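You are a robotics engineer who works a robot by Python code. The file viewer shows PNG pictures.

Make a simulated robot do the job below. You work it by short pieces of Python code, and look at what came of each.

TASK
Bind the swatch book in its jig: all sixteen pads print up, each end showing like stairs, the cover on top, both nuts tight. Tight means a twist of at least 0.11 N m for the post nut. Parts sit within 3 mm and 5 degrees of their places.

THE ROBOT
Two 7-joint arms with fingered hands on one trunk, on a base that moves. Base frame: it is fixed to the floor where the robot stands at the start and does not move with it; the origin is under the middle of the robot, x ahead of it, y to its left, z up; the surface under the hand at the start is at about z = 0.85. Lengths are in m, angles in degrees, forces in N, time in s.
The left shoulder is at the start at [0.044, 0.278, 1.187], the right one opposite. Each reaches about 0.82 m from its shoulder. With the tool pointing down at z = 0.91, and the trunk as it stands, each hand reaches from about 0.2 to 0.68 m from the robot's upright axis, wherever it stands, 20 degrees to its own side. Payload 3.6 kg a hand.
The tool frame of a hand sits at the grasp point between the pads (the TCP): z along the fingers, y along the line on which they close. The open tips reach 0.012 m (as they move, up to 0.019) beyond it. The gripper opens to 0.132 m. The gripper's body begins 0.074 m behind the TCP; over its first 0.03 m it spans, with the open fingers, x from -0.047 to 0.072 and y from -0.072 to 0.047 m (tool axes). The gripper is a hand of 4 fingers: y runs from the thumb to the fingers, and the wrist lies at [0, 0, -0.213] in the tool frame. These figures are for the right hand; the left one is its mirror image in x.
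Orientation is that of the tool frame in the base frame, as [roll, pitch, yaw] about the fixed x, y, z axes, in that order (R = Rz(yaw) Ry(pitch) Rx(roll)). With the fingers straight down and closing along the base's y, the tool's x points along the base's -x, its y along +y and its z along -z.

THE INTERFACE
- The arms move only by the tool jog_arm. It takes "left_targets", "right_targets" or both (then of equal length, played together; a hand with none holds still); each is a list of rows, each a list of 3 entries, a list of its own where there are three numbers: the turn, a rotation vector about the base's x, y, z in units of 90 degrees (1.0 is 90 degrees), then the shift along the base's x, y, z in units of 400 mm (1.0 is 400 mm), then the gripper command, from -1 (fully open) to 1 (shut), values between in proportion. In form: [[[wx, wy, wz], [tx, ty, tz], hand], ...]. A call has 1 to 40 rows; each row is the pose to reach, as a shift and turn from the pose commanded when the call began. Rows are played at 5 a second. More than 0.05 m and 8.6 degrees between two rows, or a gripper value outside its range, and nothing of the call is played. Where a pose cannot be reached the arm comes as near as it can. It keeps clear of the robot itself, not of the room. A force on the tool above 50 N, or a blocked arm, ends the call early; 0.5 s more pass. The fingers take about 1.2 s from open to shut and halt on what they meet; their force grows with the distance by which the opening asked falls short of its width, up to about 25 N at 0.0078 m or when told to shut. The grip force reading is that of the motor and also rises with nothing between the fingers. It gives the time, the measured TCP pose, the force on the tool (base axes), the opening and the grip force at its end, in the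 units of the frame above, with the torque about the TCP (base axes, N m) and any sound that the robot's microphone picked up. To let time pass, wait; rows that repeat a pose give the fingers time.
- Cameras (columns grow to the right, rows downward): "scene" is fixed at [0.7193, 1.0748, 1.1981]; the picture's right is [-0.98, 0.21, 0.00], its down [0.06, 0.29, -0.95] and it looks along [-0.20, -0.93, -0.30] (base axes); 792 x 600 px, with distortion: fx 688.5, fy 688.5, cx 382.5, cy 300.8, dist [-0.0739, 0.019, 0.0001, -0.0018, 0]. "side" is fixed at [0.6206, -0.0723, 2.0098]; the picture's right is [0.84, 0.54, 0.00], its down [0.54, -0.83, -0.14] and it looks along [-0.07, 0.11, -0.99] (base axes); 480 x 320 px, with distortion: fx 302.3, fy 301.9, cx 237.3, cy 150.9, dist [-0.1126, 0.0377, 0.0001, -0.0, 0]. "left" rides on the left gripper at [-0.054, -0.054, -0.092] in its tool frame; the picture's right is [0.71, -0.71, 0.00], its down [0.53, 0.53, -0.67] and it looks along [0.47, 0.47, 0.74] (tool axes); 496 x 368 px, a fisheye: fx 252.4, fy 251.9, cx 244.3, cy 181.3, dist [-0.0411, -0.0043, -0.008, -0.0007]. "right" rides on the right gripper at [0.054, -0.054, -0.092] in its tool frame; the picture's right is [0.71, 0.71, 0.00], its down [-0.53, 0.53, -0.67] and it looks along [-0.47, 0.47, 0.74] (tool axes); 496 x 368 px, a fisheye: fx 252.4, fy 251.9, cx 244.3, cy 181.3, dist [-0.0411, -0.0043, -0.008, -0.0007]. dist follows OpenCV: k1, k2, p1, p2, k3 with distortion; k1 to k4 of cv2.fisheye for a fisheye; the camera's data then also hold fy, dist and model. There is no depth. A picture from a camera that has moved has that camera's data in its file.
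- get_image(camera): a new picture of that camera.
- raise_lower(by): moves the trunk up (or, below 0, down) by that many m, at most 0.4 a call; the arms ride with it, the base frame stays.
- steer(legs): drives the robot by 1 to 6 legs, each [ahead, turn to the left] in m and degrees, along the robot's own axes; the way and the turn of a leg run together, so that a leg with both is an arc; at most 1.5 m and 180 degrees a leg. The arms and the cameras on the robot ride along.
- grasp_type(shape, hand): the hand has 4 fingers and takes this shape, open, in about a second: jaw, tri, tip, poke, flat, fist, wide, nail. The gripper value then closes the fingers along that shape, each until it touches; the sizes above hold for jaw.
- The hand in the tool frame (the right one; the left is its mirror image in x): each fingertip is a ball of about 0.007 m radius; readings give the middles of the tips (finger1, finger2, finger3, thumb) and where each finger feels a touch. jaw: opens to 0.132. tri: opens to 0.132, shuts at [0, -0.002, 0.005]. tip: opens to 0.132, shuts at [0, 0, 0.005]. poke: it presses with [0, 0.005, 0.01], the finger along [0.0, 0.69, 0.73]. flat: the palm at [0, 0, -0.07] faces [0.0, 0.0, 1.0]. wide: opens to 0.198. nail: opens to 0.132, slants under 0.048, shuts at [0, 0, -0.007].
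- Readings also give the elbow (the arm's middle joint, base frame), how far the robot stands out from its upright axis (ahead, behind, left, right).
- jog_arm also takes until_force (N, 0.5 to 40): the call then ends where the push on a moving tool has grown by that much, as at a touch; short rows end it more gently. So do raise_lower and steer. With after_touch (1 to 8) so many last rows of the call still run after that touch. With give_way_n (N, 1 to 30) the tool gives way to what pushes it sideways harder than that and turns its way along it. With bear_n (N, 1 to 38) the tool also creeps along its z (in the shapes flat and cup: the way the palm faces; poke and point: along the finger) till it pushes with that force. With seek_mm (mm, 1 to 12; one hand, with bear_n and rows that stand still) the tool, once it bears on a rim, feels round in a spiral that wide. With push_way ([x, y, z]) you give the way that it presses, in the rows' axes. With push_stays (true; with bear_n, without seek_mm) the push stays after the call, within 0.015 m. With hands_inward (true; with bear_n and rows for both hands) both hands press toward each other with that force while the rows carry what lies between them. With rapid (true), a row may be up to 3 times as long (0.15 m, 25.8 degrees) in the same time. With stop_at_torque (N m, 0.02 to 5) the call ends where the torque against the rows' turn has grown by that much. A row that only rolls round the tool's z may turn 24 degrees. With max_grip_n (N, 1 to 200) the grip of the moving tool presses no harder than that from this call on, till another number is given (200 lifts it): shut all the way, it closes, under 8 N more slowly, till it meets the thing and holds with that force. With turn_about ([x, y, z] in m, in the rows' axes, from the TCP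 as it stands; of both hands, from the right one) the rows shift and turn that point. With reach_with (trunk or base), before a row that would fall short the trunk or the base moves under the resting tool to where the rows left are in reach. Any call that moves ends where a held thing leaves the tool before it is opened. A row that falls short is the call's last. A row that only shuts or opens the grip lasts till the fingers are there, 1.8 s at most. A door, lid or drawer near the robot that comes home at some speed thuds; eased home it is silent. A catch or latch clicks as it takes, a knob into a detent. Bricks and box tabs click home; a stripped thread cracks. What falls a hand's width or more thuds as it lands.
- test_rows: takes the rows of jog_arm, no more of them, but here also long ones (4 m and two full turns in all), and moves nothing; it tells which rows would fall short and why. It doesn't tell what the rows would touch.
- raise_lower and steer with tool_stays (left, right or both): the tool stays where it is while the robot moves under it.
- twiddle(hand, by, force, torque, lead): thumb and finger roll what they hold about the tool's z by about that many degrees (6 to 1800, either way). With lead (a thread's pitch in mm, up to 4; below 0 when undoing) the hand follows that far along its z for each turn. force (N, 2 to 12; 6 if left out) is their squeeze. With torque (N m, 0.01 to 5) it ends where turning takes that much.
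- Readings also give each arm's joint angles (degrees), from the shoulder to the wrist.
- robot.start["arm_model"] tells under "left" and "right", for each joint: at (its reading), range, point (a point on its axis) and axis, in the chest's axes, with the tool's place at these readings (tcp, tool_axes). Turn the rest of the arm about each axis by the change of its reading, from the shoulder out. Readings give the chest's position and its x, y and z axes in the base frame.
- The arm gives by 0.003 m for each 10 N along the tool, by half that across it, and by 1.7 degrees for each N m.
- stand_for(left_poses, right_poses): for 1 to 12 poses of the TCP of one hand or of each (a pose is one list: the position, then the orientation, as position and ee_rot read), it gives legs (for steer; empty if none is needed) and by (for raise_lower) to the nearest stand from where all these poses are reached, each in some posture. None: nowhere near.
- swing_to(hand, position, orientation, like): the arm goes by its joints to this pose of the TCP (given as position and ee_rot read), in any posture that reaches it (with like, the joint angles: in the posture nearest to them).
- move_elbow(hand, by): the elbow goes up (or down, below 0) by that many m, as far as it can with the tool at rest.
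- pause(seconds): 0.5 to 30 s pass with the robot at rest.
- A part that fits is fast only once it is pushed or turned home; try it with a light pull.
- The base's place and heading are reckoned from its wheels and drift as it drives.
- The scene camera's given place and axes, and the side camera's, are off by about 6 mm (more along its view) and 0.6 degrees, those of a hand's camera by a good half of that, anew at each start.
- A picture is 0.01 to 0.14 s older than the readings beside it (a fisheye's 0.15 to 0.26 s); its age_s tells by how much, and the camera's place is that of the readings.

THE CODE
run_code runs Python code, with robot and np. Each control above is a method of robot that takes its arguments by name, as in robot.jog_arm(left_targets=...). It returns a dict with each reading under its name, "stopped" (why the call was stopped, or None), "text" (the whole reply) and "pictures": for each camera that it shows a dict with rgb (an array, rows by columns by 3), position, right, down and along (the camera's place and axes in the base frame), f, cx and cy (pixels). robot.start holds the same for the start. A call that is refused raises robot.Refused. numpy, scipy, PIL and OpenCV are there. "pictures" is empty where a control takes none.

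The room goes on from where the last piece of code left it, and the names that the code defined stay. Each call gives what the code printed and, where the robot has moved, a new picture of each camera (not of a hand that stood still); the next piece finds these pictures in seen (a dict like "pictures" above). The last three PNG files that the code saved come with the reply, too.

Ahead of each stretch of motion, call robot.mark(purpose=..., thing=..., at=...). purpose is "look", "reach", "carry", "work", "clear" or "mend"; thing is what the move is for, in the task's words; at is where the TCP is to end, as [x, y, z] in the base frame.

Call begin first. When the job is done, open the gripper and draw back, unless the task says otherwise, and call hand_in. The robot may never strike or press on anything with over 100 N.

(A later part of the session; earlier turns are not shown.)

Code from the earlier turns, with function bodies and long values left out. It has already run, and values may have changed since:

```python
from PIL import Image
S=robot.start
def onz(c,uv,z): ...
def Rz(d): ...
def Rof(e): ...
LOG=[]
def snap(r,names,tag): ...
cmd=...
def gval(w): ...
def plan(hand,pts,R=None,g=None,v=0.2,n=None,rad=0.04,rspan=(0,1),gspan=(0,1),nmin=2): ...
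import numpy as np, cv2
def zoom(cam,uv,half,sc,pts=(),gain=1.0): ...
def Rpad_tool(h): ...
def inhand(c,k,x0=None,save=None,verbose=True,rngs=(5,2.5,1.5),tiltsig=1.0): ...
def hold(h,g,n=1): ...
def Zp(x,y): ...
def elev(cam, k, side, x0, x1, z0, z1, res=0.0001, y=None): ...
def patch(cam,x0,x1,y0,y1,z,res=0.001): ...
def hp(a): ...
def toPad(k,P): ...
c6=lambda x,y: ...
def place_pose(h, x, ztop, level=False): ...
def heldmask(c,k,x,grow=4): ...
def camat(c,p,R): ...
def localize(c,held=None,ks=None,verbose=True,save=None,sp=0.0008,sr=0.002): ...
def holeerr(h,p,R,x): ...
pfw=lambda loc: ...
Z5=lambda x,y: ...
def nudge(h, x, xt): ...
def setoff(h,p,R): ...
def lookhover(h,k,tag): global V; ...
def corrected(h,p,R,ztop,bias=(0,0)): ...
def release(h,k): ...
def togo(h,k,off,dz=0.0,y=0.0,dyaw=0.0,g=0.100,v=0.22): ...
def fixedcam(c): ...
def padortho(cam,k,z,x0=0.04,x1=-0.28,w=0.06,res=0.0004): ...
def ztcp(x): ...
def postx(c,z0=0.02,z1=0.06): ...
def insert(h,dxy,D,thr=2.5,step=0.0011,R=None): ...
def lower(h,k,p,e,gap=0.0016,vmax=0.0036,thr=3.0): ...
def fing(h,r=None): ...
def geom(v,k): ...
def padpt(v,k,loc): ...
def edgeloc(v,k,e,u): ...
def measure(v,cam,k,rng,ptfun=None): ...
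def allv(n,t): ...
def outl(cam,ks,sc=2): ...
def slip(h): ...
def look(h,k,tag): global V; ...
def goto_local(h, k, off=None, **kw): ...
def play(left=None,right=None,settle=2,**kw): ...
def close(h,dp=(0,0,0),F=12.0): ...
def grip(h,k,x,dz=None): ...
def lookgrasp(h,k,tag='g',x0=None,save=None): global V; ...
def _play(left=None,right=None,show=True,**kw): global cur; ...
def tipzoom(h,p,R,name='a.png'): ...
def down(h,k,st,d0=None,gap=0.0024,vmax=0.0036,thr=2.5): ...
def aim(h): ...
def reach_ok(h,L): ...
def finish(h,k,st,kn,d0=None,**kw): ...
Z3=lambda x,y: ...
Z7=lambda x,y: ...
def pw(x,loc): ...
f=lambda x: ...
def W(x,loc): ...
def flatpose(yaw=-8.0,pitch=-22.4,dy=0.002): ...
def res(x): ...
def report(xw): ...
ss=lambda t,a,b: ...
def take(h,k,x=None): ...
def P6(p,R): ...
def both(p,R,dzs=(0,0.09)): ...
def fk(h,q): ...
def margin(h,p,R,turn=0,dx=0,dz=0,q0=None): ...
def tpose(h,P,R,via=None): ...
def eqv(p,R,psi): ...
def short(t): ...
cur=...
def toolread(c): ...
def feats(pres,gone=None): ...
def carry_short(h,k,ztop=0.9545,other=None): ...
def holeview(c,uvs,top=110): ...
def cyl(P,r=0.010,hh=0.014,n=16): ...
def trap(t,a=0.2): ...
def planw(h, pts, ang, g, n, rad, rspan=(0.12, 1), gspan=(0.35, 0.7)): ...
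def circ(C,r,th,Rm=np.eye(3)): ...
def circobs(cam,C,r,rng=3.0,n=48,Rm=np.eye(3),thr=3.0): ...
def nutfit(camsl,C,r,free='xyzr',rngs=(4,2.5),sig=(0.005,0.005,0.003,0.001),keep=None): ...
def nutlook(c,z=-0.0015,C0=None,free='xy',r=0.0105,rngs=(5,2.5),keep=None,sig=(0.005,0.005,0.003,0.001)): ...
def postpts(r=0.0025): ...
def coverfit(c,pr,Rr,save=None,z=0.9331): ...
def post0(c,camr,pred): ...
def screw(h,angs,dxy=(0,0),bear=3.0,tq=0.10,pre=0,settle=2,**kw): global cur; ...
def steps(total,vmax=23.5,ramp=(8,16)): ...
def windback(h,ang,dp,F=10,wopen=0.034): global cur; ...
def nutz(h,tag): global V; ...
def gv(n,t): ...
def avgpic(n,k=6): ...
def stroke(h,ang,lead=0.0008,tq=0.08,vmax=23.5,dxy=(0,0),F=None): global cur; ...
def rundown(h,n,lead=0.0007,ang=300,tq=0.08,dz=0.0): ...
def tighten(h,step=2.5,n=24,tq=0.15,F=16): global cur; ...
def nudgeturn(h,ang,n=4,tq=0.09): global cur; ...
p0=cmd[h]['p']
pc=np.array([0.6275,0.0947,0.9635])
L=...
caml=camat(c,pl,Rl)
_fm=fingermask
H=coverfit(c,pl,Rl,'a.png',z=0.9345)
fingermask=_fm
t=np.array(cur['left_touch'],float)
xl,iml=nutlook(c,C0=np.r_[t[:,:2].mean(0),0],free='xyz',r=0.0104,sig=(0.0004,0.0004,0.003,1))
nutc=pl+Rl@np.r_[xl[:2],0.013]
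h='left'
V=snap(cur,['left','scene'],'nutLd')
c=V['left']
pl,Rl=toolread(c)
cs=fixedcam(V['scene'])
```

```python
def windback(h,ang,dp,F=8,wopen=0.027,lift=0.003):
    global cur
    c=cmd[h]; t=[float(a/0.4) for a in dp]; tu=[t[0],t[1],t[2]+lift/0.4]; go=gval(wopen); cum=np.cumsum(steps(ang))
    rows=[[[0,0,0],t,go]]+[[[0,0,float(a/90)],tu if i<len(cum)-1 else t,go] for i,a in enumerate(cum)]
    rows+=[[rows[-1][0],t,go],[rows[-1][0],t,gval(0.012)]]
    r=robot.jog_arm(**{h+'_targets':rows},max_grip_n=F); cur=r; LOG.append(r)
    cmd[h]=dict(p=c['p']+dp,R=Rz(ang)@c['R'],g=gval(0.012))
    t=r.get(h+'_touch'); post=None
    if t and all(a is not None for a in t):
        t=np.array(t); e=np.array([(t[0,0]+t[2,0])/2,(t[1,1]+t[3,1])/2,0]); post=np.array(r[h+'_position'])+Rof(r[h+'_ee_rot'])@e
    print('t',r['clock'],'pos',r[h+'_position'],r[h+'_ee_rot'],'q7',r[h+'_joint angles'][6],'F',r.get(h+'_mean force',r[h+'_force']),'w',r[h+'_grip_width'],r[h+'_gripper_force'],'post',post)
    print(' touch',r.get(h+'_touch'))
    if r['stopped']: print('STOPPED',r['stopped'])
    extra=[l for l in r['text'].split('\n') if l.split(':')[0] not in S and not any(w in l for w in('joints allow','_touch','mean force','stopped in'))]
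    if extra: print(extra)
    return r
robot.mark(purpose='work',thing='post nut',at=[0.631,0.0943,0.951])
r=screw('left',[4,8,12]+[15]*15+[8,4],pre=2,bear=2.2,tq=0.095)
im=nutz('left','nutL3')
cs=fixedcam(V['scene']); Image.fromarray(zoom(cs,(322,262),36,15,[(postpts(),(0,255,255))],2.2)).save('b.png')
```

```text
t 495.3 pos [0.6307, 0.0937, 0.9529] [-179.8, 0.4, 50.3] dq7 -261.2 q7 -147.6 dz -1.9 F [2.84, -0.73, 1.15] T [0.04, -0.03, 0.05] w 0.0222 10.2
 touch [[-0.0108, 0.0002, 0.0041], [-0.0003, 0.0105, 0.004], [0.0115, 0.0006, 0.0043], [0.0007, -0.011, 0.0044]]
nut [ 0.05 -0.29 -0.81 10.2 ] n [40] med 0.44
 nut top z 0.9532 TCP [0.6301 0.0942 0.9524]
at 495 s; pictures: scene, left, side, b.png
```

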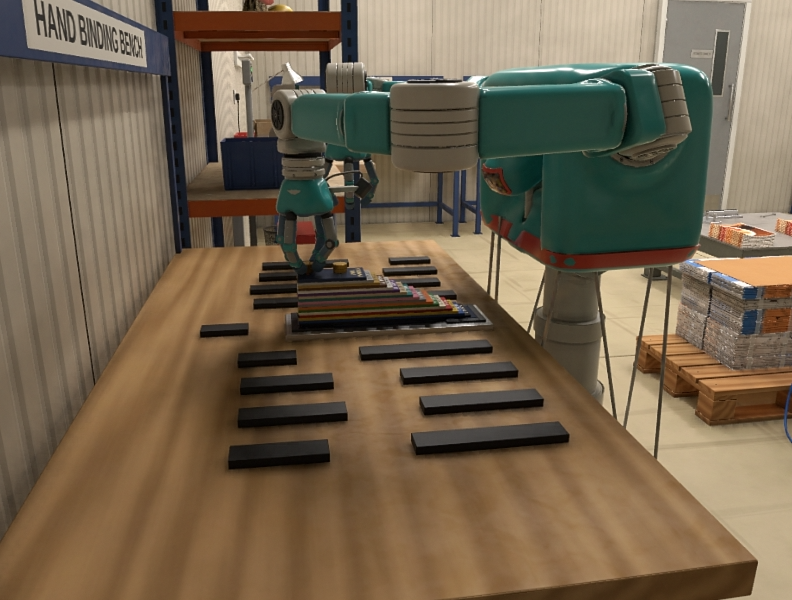

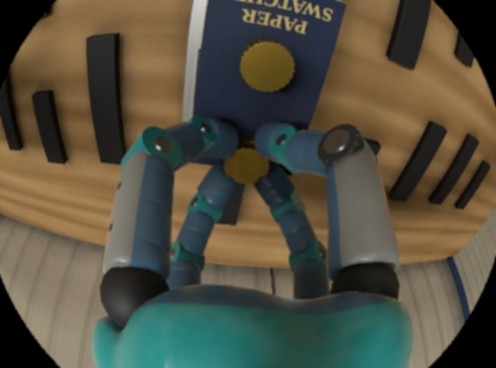

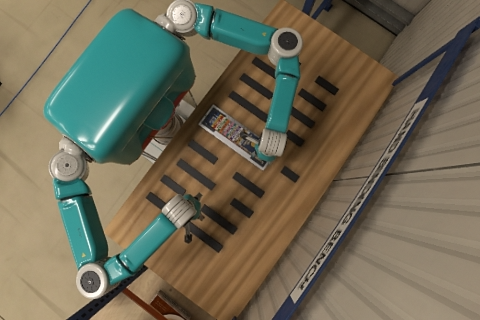

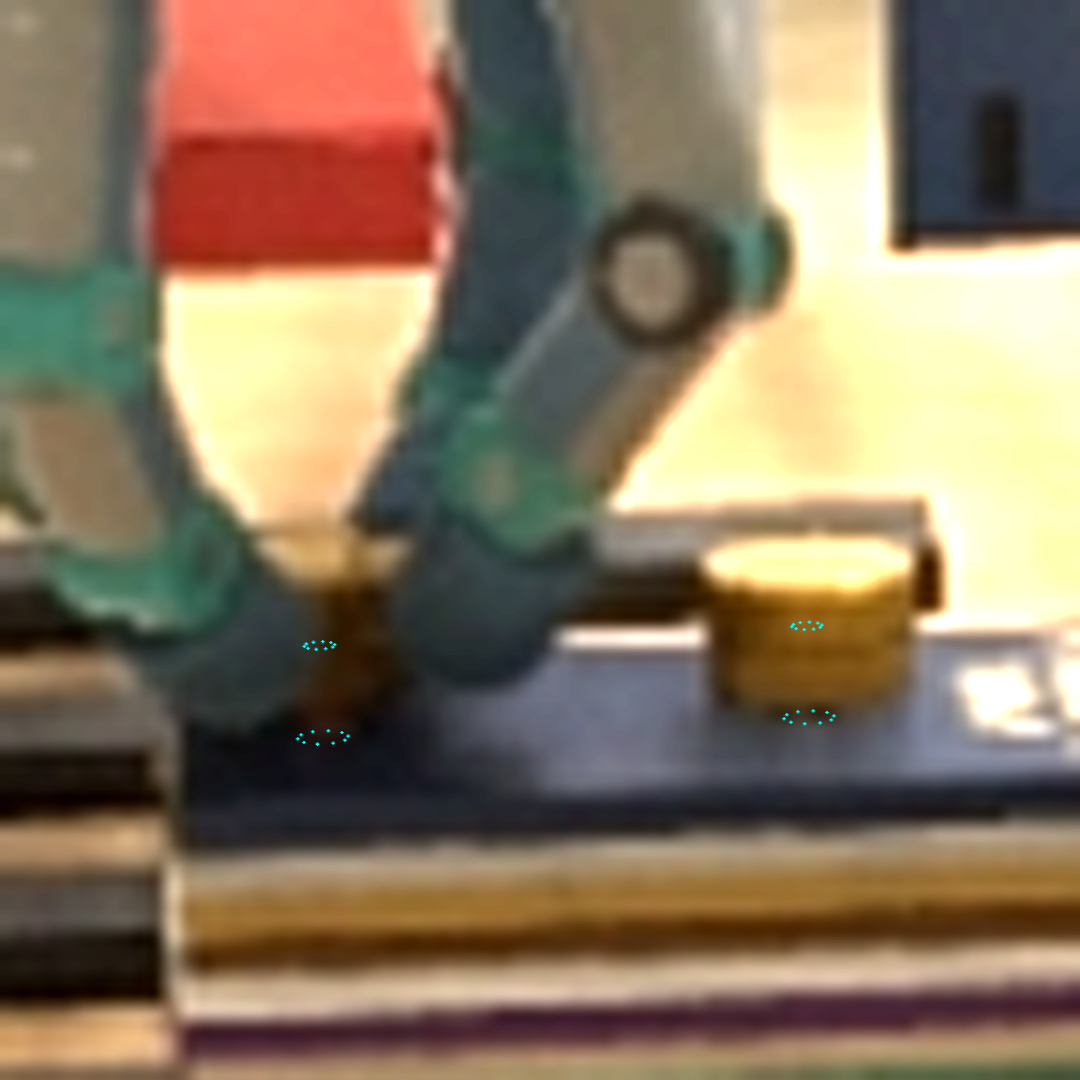

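```python
r=windback('left',296,np.array([0.0003,0.0,0.0012]))
t=r.get('left_touch'); ok=(not r['stopped']) and t is not None and all(a is not None for a in t)
if ok: ok=rundown('left',2,lead=0.00075,ang=296,tq=0.095,dz=0.0)
im=nutz('left','nutL4')
cs=fixedcam(V['scene']); Image.fromarray(zoom(cs,(322,262),36,15,[(postpts(),(0,255,255))],2.2)).save('b.png')
```

```text
t 499.6 pos [0.6305, 0.0924, 0.953] [-179.7, 0.2, -13.5] q7 148.8 F [-0.08, 0.1, 0.1] w 0.0235 7.6 post [0.6321 0.0937 0.953 ]
 touch [[-0.0096, 0.0002, 0.0028], [-0.0002, 0.0091, 0.005], [0.0122, -0.0009, 0.004], [0.0006, -0.0123, 0.0039]]
t 503.3 pos [0.631, 0.094, 0.9509] [-179.5, 0.4, 50.4] q7 148.8 -> -147.7 F [2.4, -0.5, 0.8] T [0.0, 0.01, 0.04] w 0.0221 7.7
t 508.0 pos [0.6306, 0.0941, 0.9507] [-180.0, 0.3, -13.3] q7 148.7 F [-0.07, -0.16, 0.53] w 0.0228 5.9 post [0.6308 0.095  0.9507]
 touch [[-0.0107, -0.0006, 0.0038], [0.0002, 0.0098, 0.0051], [0.0107, 0.0003, 0.005], [-0.0004, -0.0116, 0.004]]
t 511.7 pos [0.6324, 0.0928, 0.9518] [180.0, 0.5, 50.8] q7 148.7 -> -147.2 F [3.4, -0.6, -0.7] T [0.04, -0.07, 0.0] w 0.022 7.7
t 516.4 pos [0.6315, 0.0938, 0.9512] [-179.6, 0.5, -13.2] q7 148.7 F [-0.2, 0.2, 0.27] w 0.0197 5.5 post [0.6322 0.0938 0.9512]
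 touch [[-0.0093, 0.0001, 0.0051], [-0.0002, 0.0107, 0.0037], [0.0107, 0.0001, 0.0045], [0.0002, -0.0111, 0.0045]]
nut [-0.67 -0.61 -1.87 10.2 ] n [46] med 0.38
 nut top z 0.953 TCP [0.6309 0.0947 0.9511]
at 516 s; pictures: scene, left, side, b.png
```

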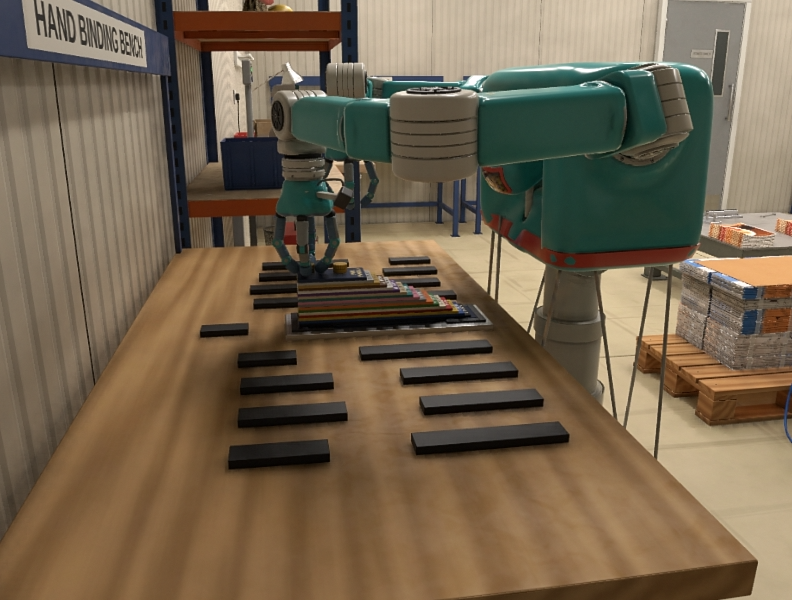

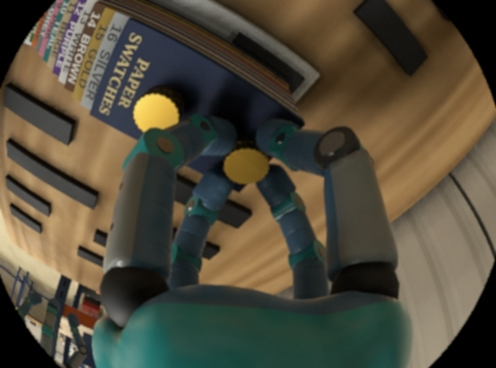

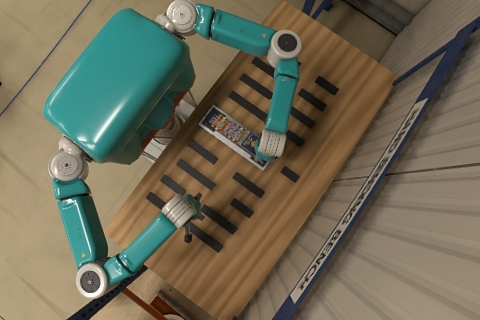

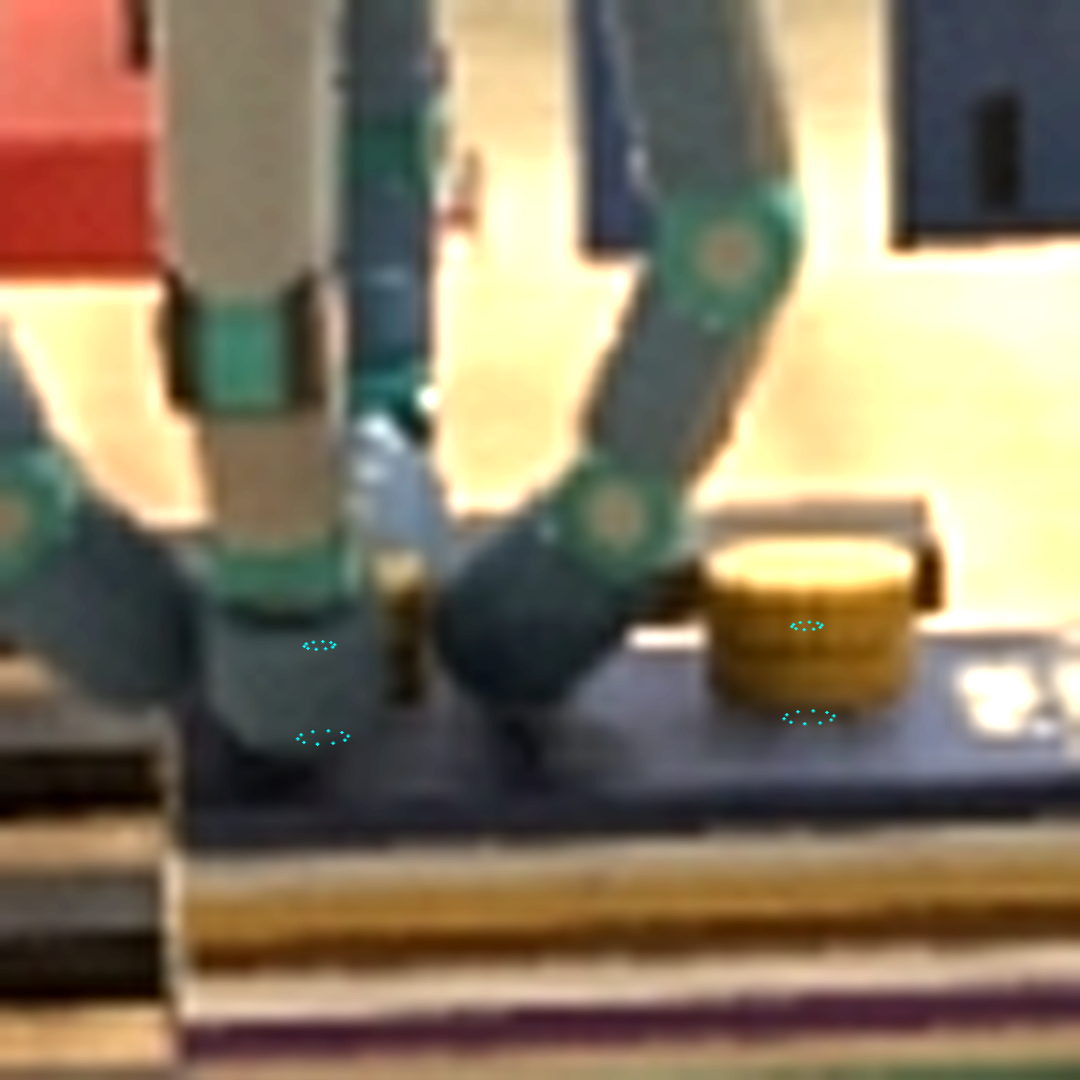

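```python
r=stroke('left',296,lead=0.0005,tq=0.095,dxy=(0.0006,0.0))
ok=not r['stopped']
if ok:
    r=windback('left',296,np.array([0,0,0.0002])); t=r.get('left_touch'); ok=(not r['stopped']) and t is not None and all(a is not None for a in t)
if ok: ok=rundown('left',1,lead=0.0005,ang=296,tq=0.095,dz=0.0002)
if ok: r=stroke('left',296,lead=0.0003,tq=0.095,vmax=10)
im=nutz('left','nutL5')
cs=fixedcam(V['scene']); Image.fromarray(zoom(cs,(322,262),36,15,[(postpts(),(0,255,255))],2.2)).save('b.png')
```

```text
t 520.2 pos [0.6316, 0.0935, 0.9507] [-179.5, 0.5, 50.7] q7 148.7 -> -147.5 F [-1.2, 0.2, 0.6] T [0.03, -0.03, 0.01] w 0.0205 5.3
t 526.3 pos [0.6298, 0.0929, 0.9517] [-179.7, 0.2, -13.4] q7 148.9 F [0.39, 0.43, 0.12] w 0.0196 5.7 post [0.6303 0.0926 0.9517]
 touch [[-0.0099, 0.0014, 0.0034], [0.0006, 0.0107, 0.0034], [0.011, 0.0002, 0.0045], [-0.0006, -0.0104, 0.0049]]
t 529.9 pos [0.6309, 0.0931, 0.9508] [-179.7, 0.6, 52.5] q7 148.9 -> -145.6 F [0.1, -0.5, 0.3] T [-0.03, -0.04, 0.05] w 0.02 7.8
STOPPED stopped in row 16 (left hand): the torque grew by the amount asked; the commanded pose is now the measured one
nut [-0.19 -0.17 -0.56 10.2 ] n [40] med 0.47
 nut top z 0.9515 TCP [0.6306 0.0936 0.9509]
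at 530 s; pictures: scene, left, side, b.png
```

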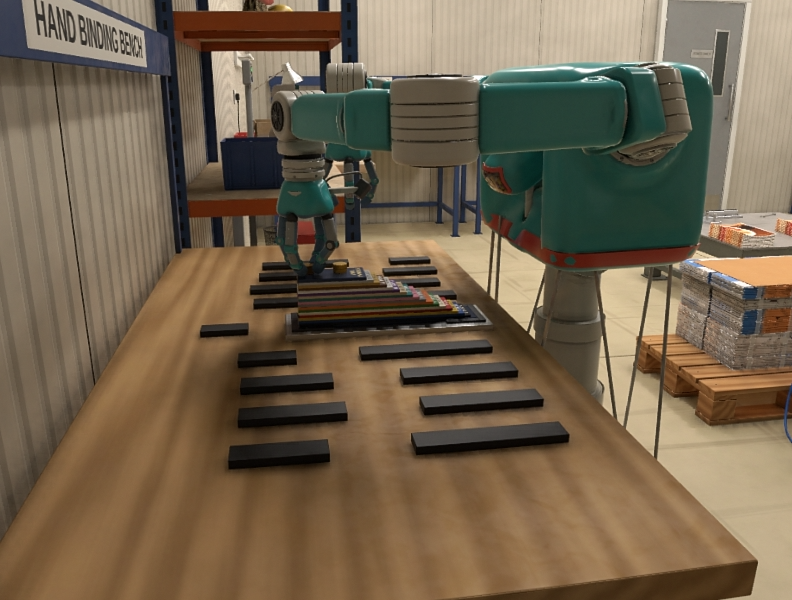

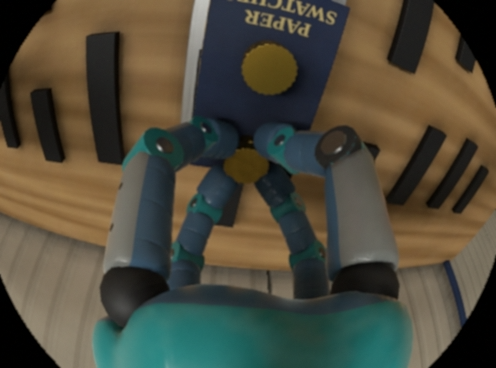

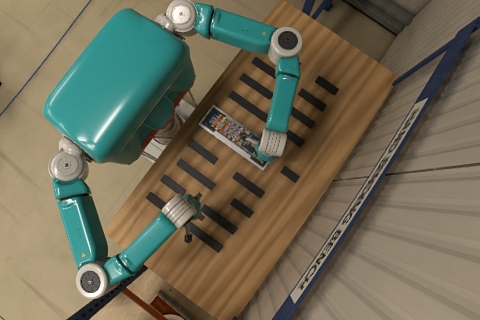

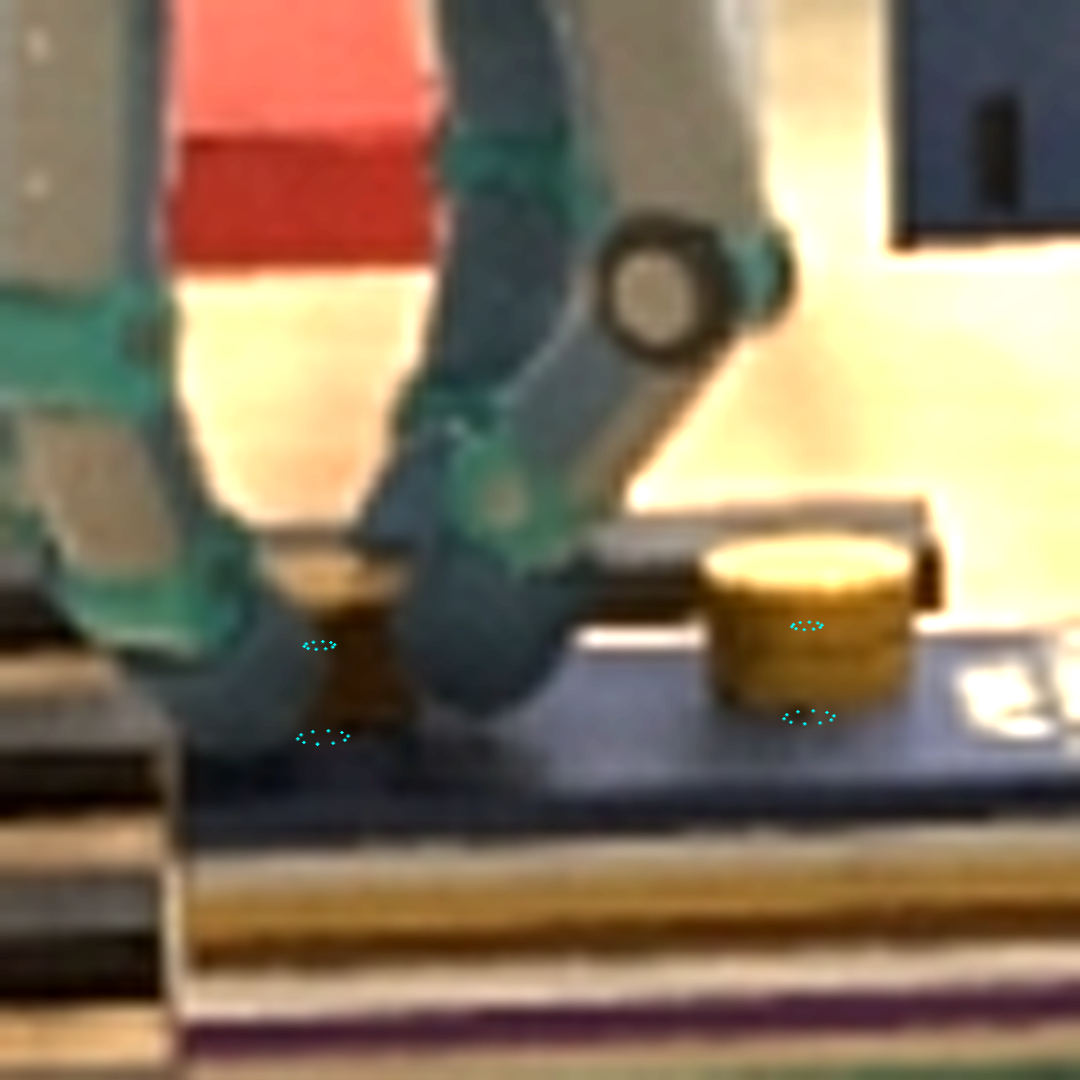

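```python
robot.mark(purpose='work',thing='post nut',at=[0.631,0.0935,0.951])
r=tighten('left',step=2.0,n=10,tq=0.13); print(cur['left_joint angles'])
```

```text
t 533.6 pos [0.6309, 0.0932, 0.9508] [-179.5, 0.5, 32.4] turned 20.1 F [0.9, 2.8, -0.4] T [0.0, -0.02, 0.19] w 0.0189 16.3
 touch [[-0.0096, -0.0014, 0.0039], [0.0004, 0.0109, 0.004], [0.0118, 0.0009, 0.0044], [-0.0006, -0.0106, 0.0039]] [[-0.0143, -0.0002, 0.0048], [0.0002, 0.0147, 0.0036], [0.0144, -0.0004, 0.0031], [-0.0002, -0.0142, 0.0036]]
None
[83.0, 39.2, -71.4, 92.2, -90.6, 89.9, -165.6]
at 534 s; pictures: scene, left, side
```

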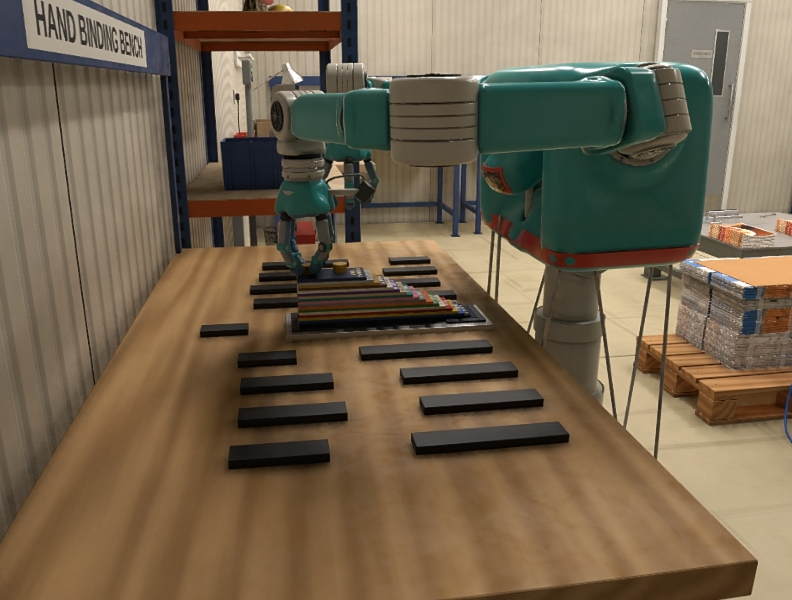

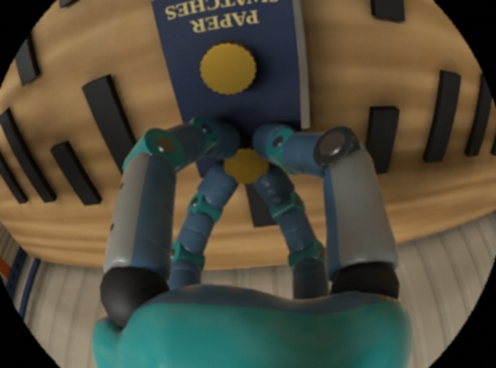

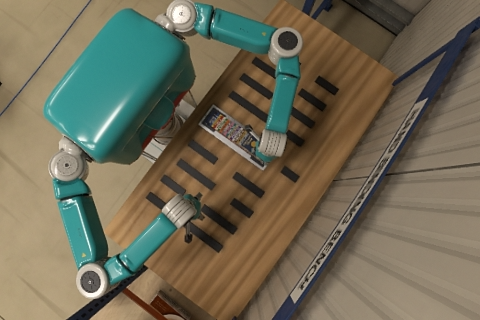

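```python
h='left'; c=cmd[h]; robot.mark(purpose='clear',thing='post nut',at=[0.54,0.27,1.02])
L0=[(c['p'],c['R'],gval(0.029))]*2
cg=c['g']; c['g']=gval(0.029)
L=planw(h,[c['p']+[0,0,0.06],[0.54,0.27,1.02]],45,gval(0.10),13,[0.025],rspan=(0.3,1),gspan=(0.3,0.8)); c['g']=cg
assert reach_ok(h,L0+L)
Lr=hold('right',cmd['right']['g'],6)+plan('right',[cmd['right']['p']+[0,0,1e-5]],g=gval(0.10),n=6)
play(left=L0+L,right=Lr)
VE=snap(cur,['left','right','scene','side'],'end')
sc=dict(VE['scene']); sc['rgb']=avgpic('scene').round().astype(np.uint8); sd=dict(VE['side']); sd['rgb']=avgpic('side').round().astype(np.uint8)
Image.fromarray(zoom(sc,(388,298),115,6,[],1.7)[400:980]).save('a.png')
Image.fromarray(zoom(sd,(240,137),55,9,[],1.4)).save('b.png')
Image.fromarray(zoom(fixedcam(sc),(325,272),36,15,[],2.0)).save('c.png')
```

```text
left t 537.8 cmd [0.54 0.27 1.02] meas [0.54, 0.2706, 1.0197] [-179.8, 0.5, 77.2] F [-0.62, 0.16, 0.11] w 0.0994 0.0
right t 537.8 cmd [ 0.52 -0.2   1.  ] meas [0.5194, -0.1994, 0.998] [179.6, -0.3, -97.3] F [0.07, -0.2, -0.07] w 0.0962 0.0
at 538 s; pictures: scene, right, left, side, a.png, b.png, c.png
```

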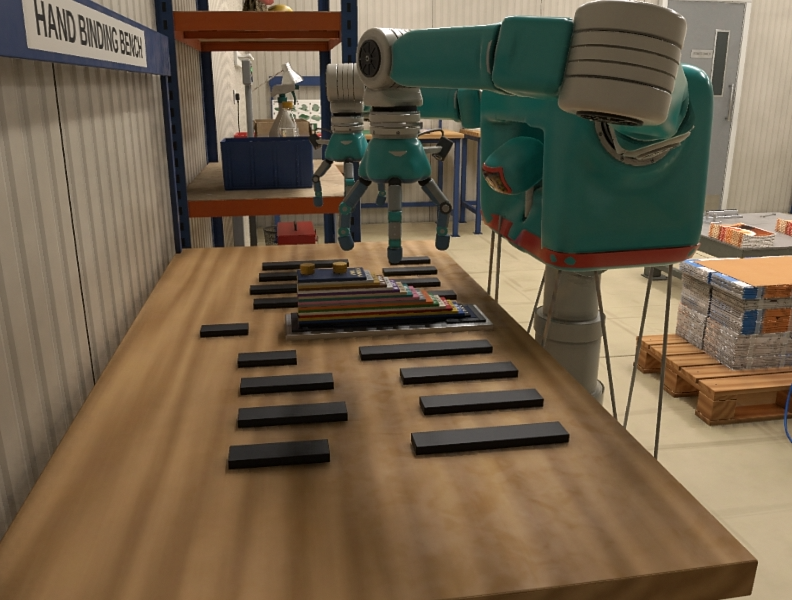

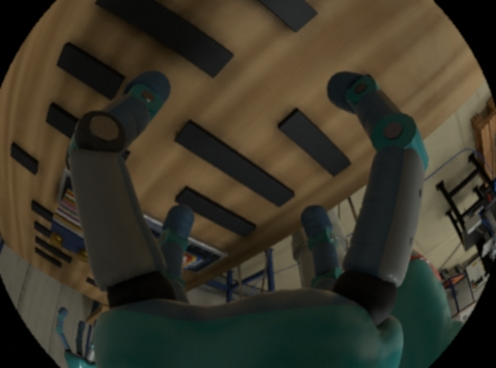

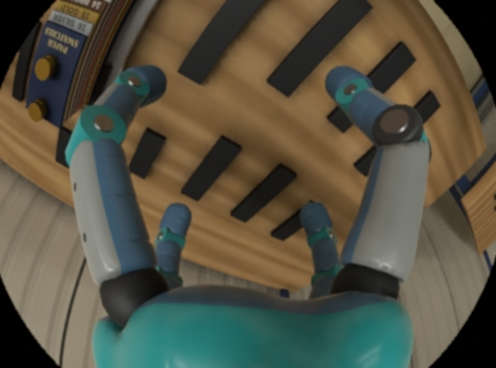

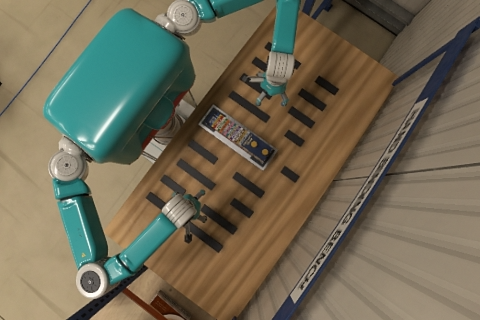

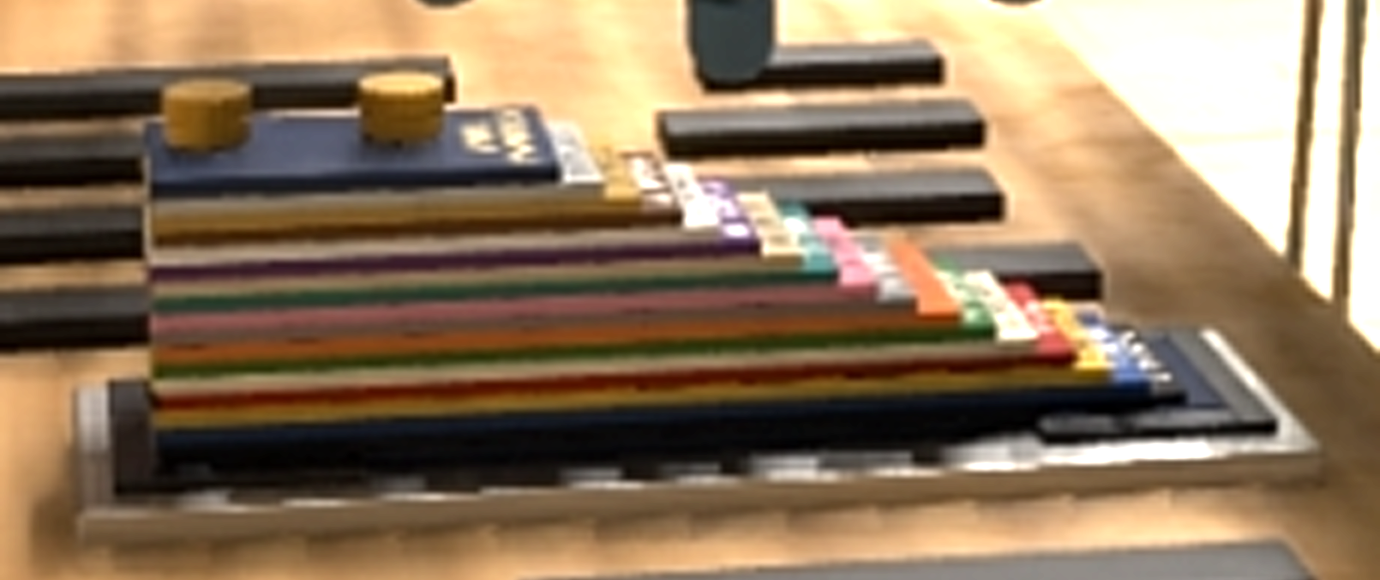

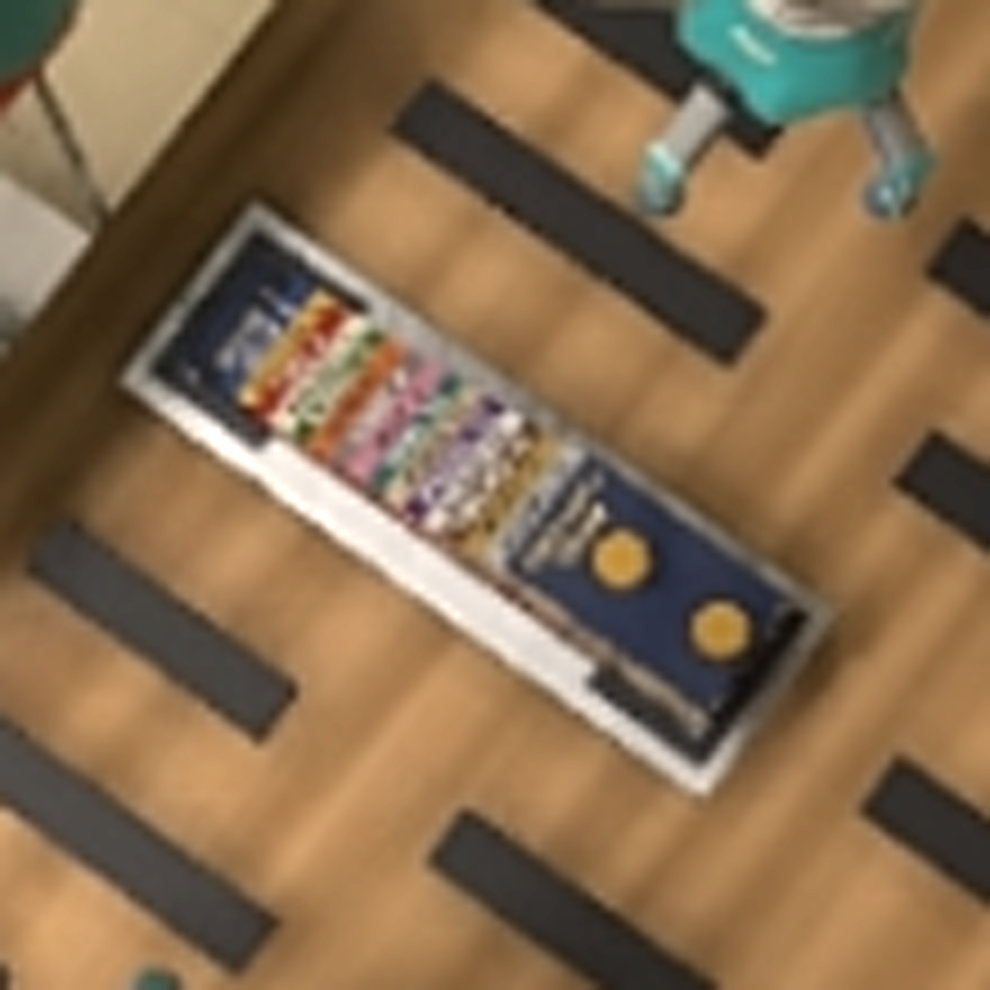

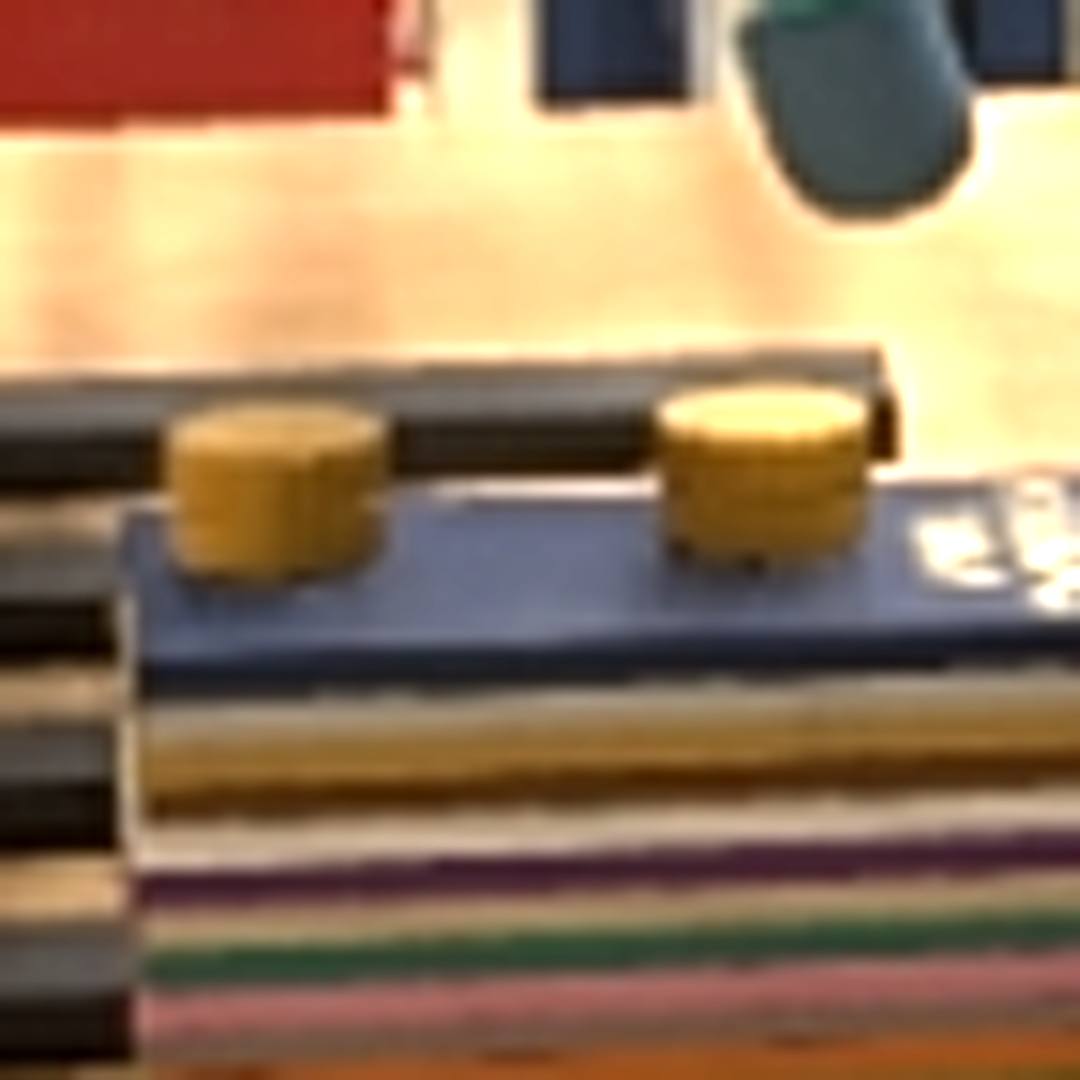

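```python
c=gv('right','nutR2'); im=cv2.resize(c['rgb'][20:170,260:480],None,fx=6,fy=6,interpolation=cv2.INTER_CUBIC)
Image.fromarray(np.clip(im*1.7,0,255).astype(np.uint8)).transpose(Image.ROTATE_270).save('a.png')
print(sorted({l for r_ in LOG for l in r_['text'].split('\n') if any(w in l.lower() for w in('sound','thud','crack','click','heard'))}))
```

```text
[]
at 538 s; pictures: a.png
```

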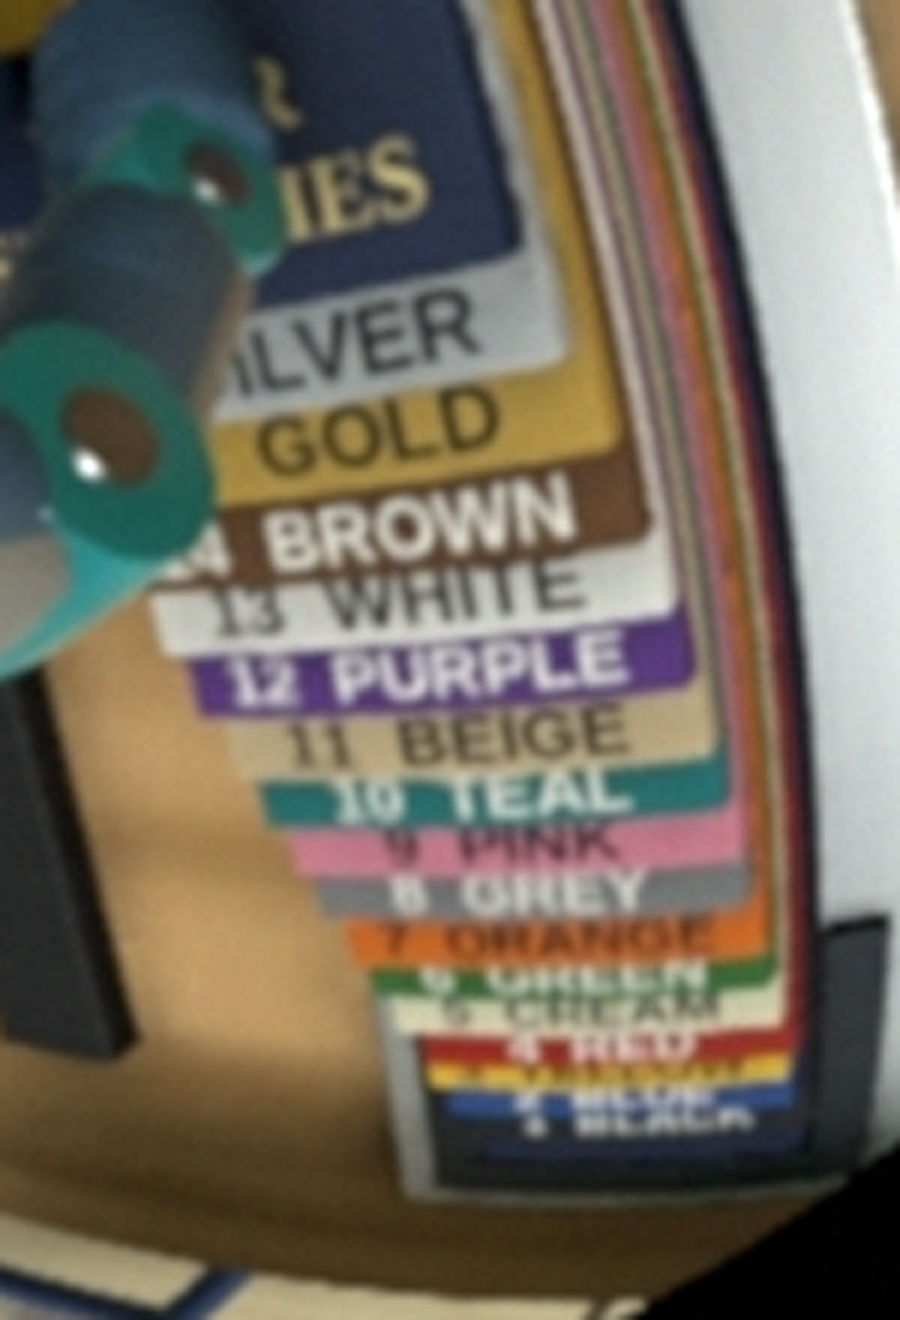

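Request:
hand_in()

```text
Handed in.
```

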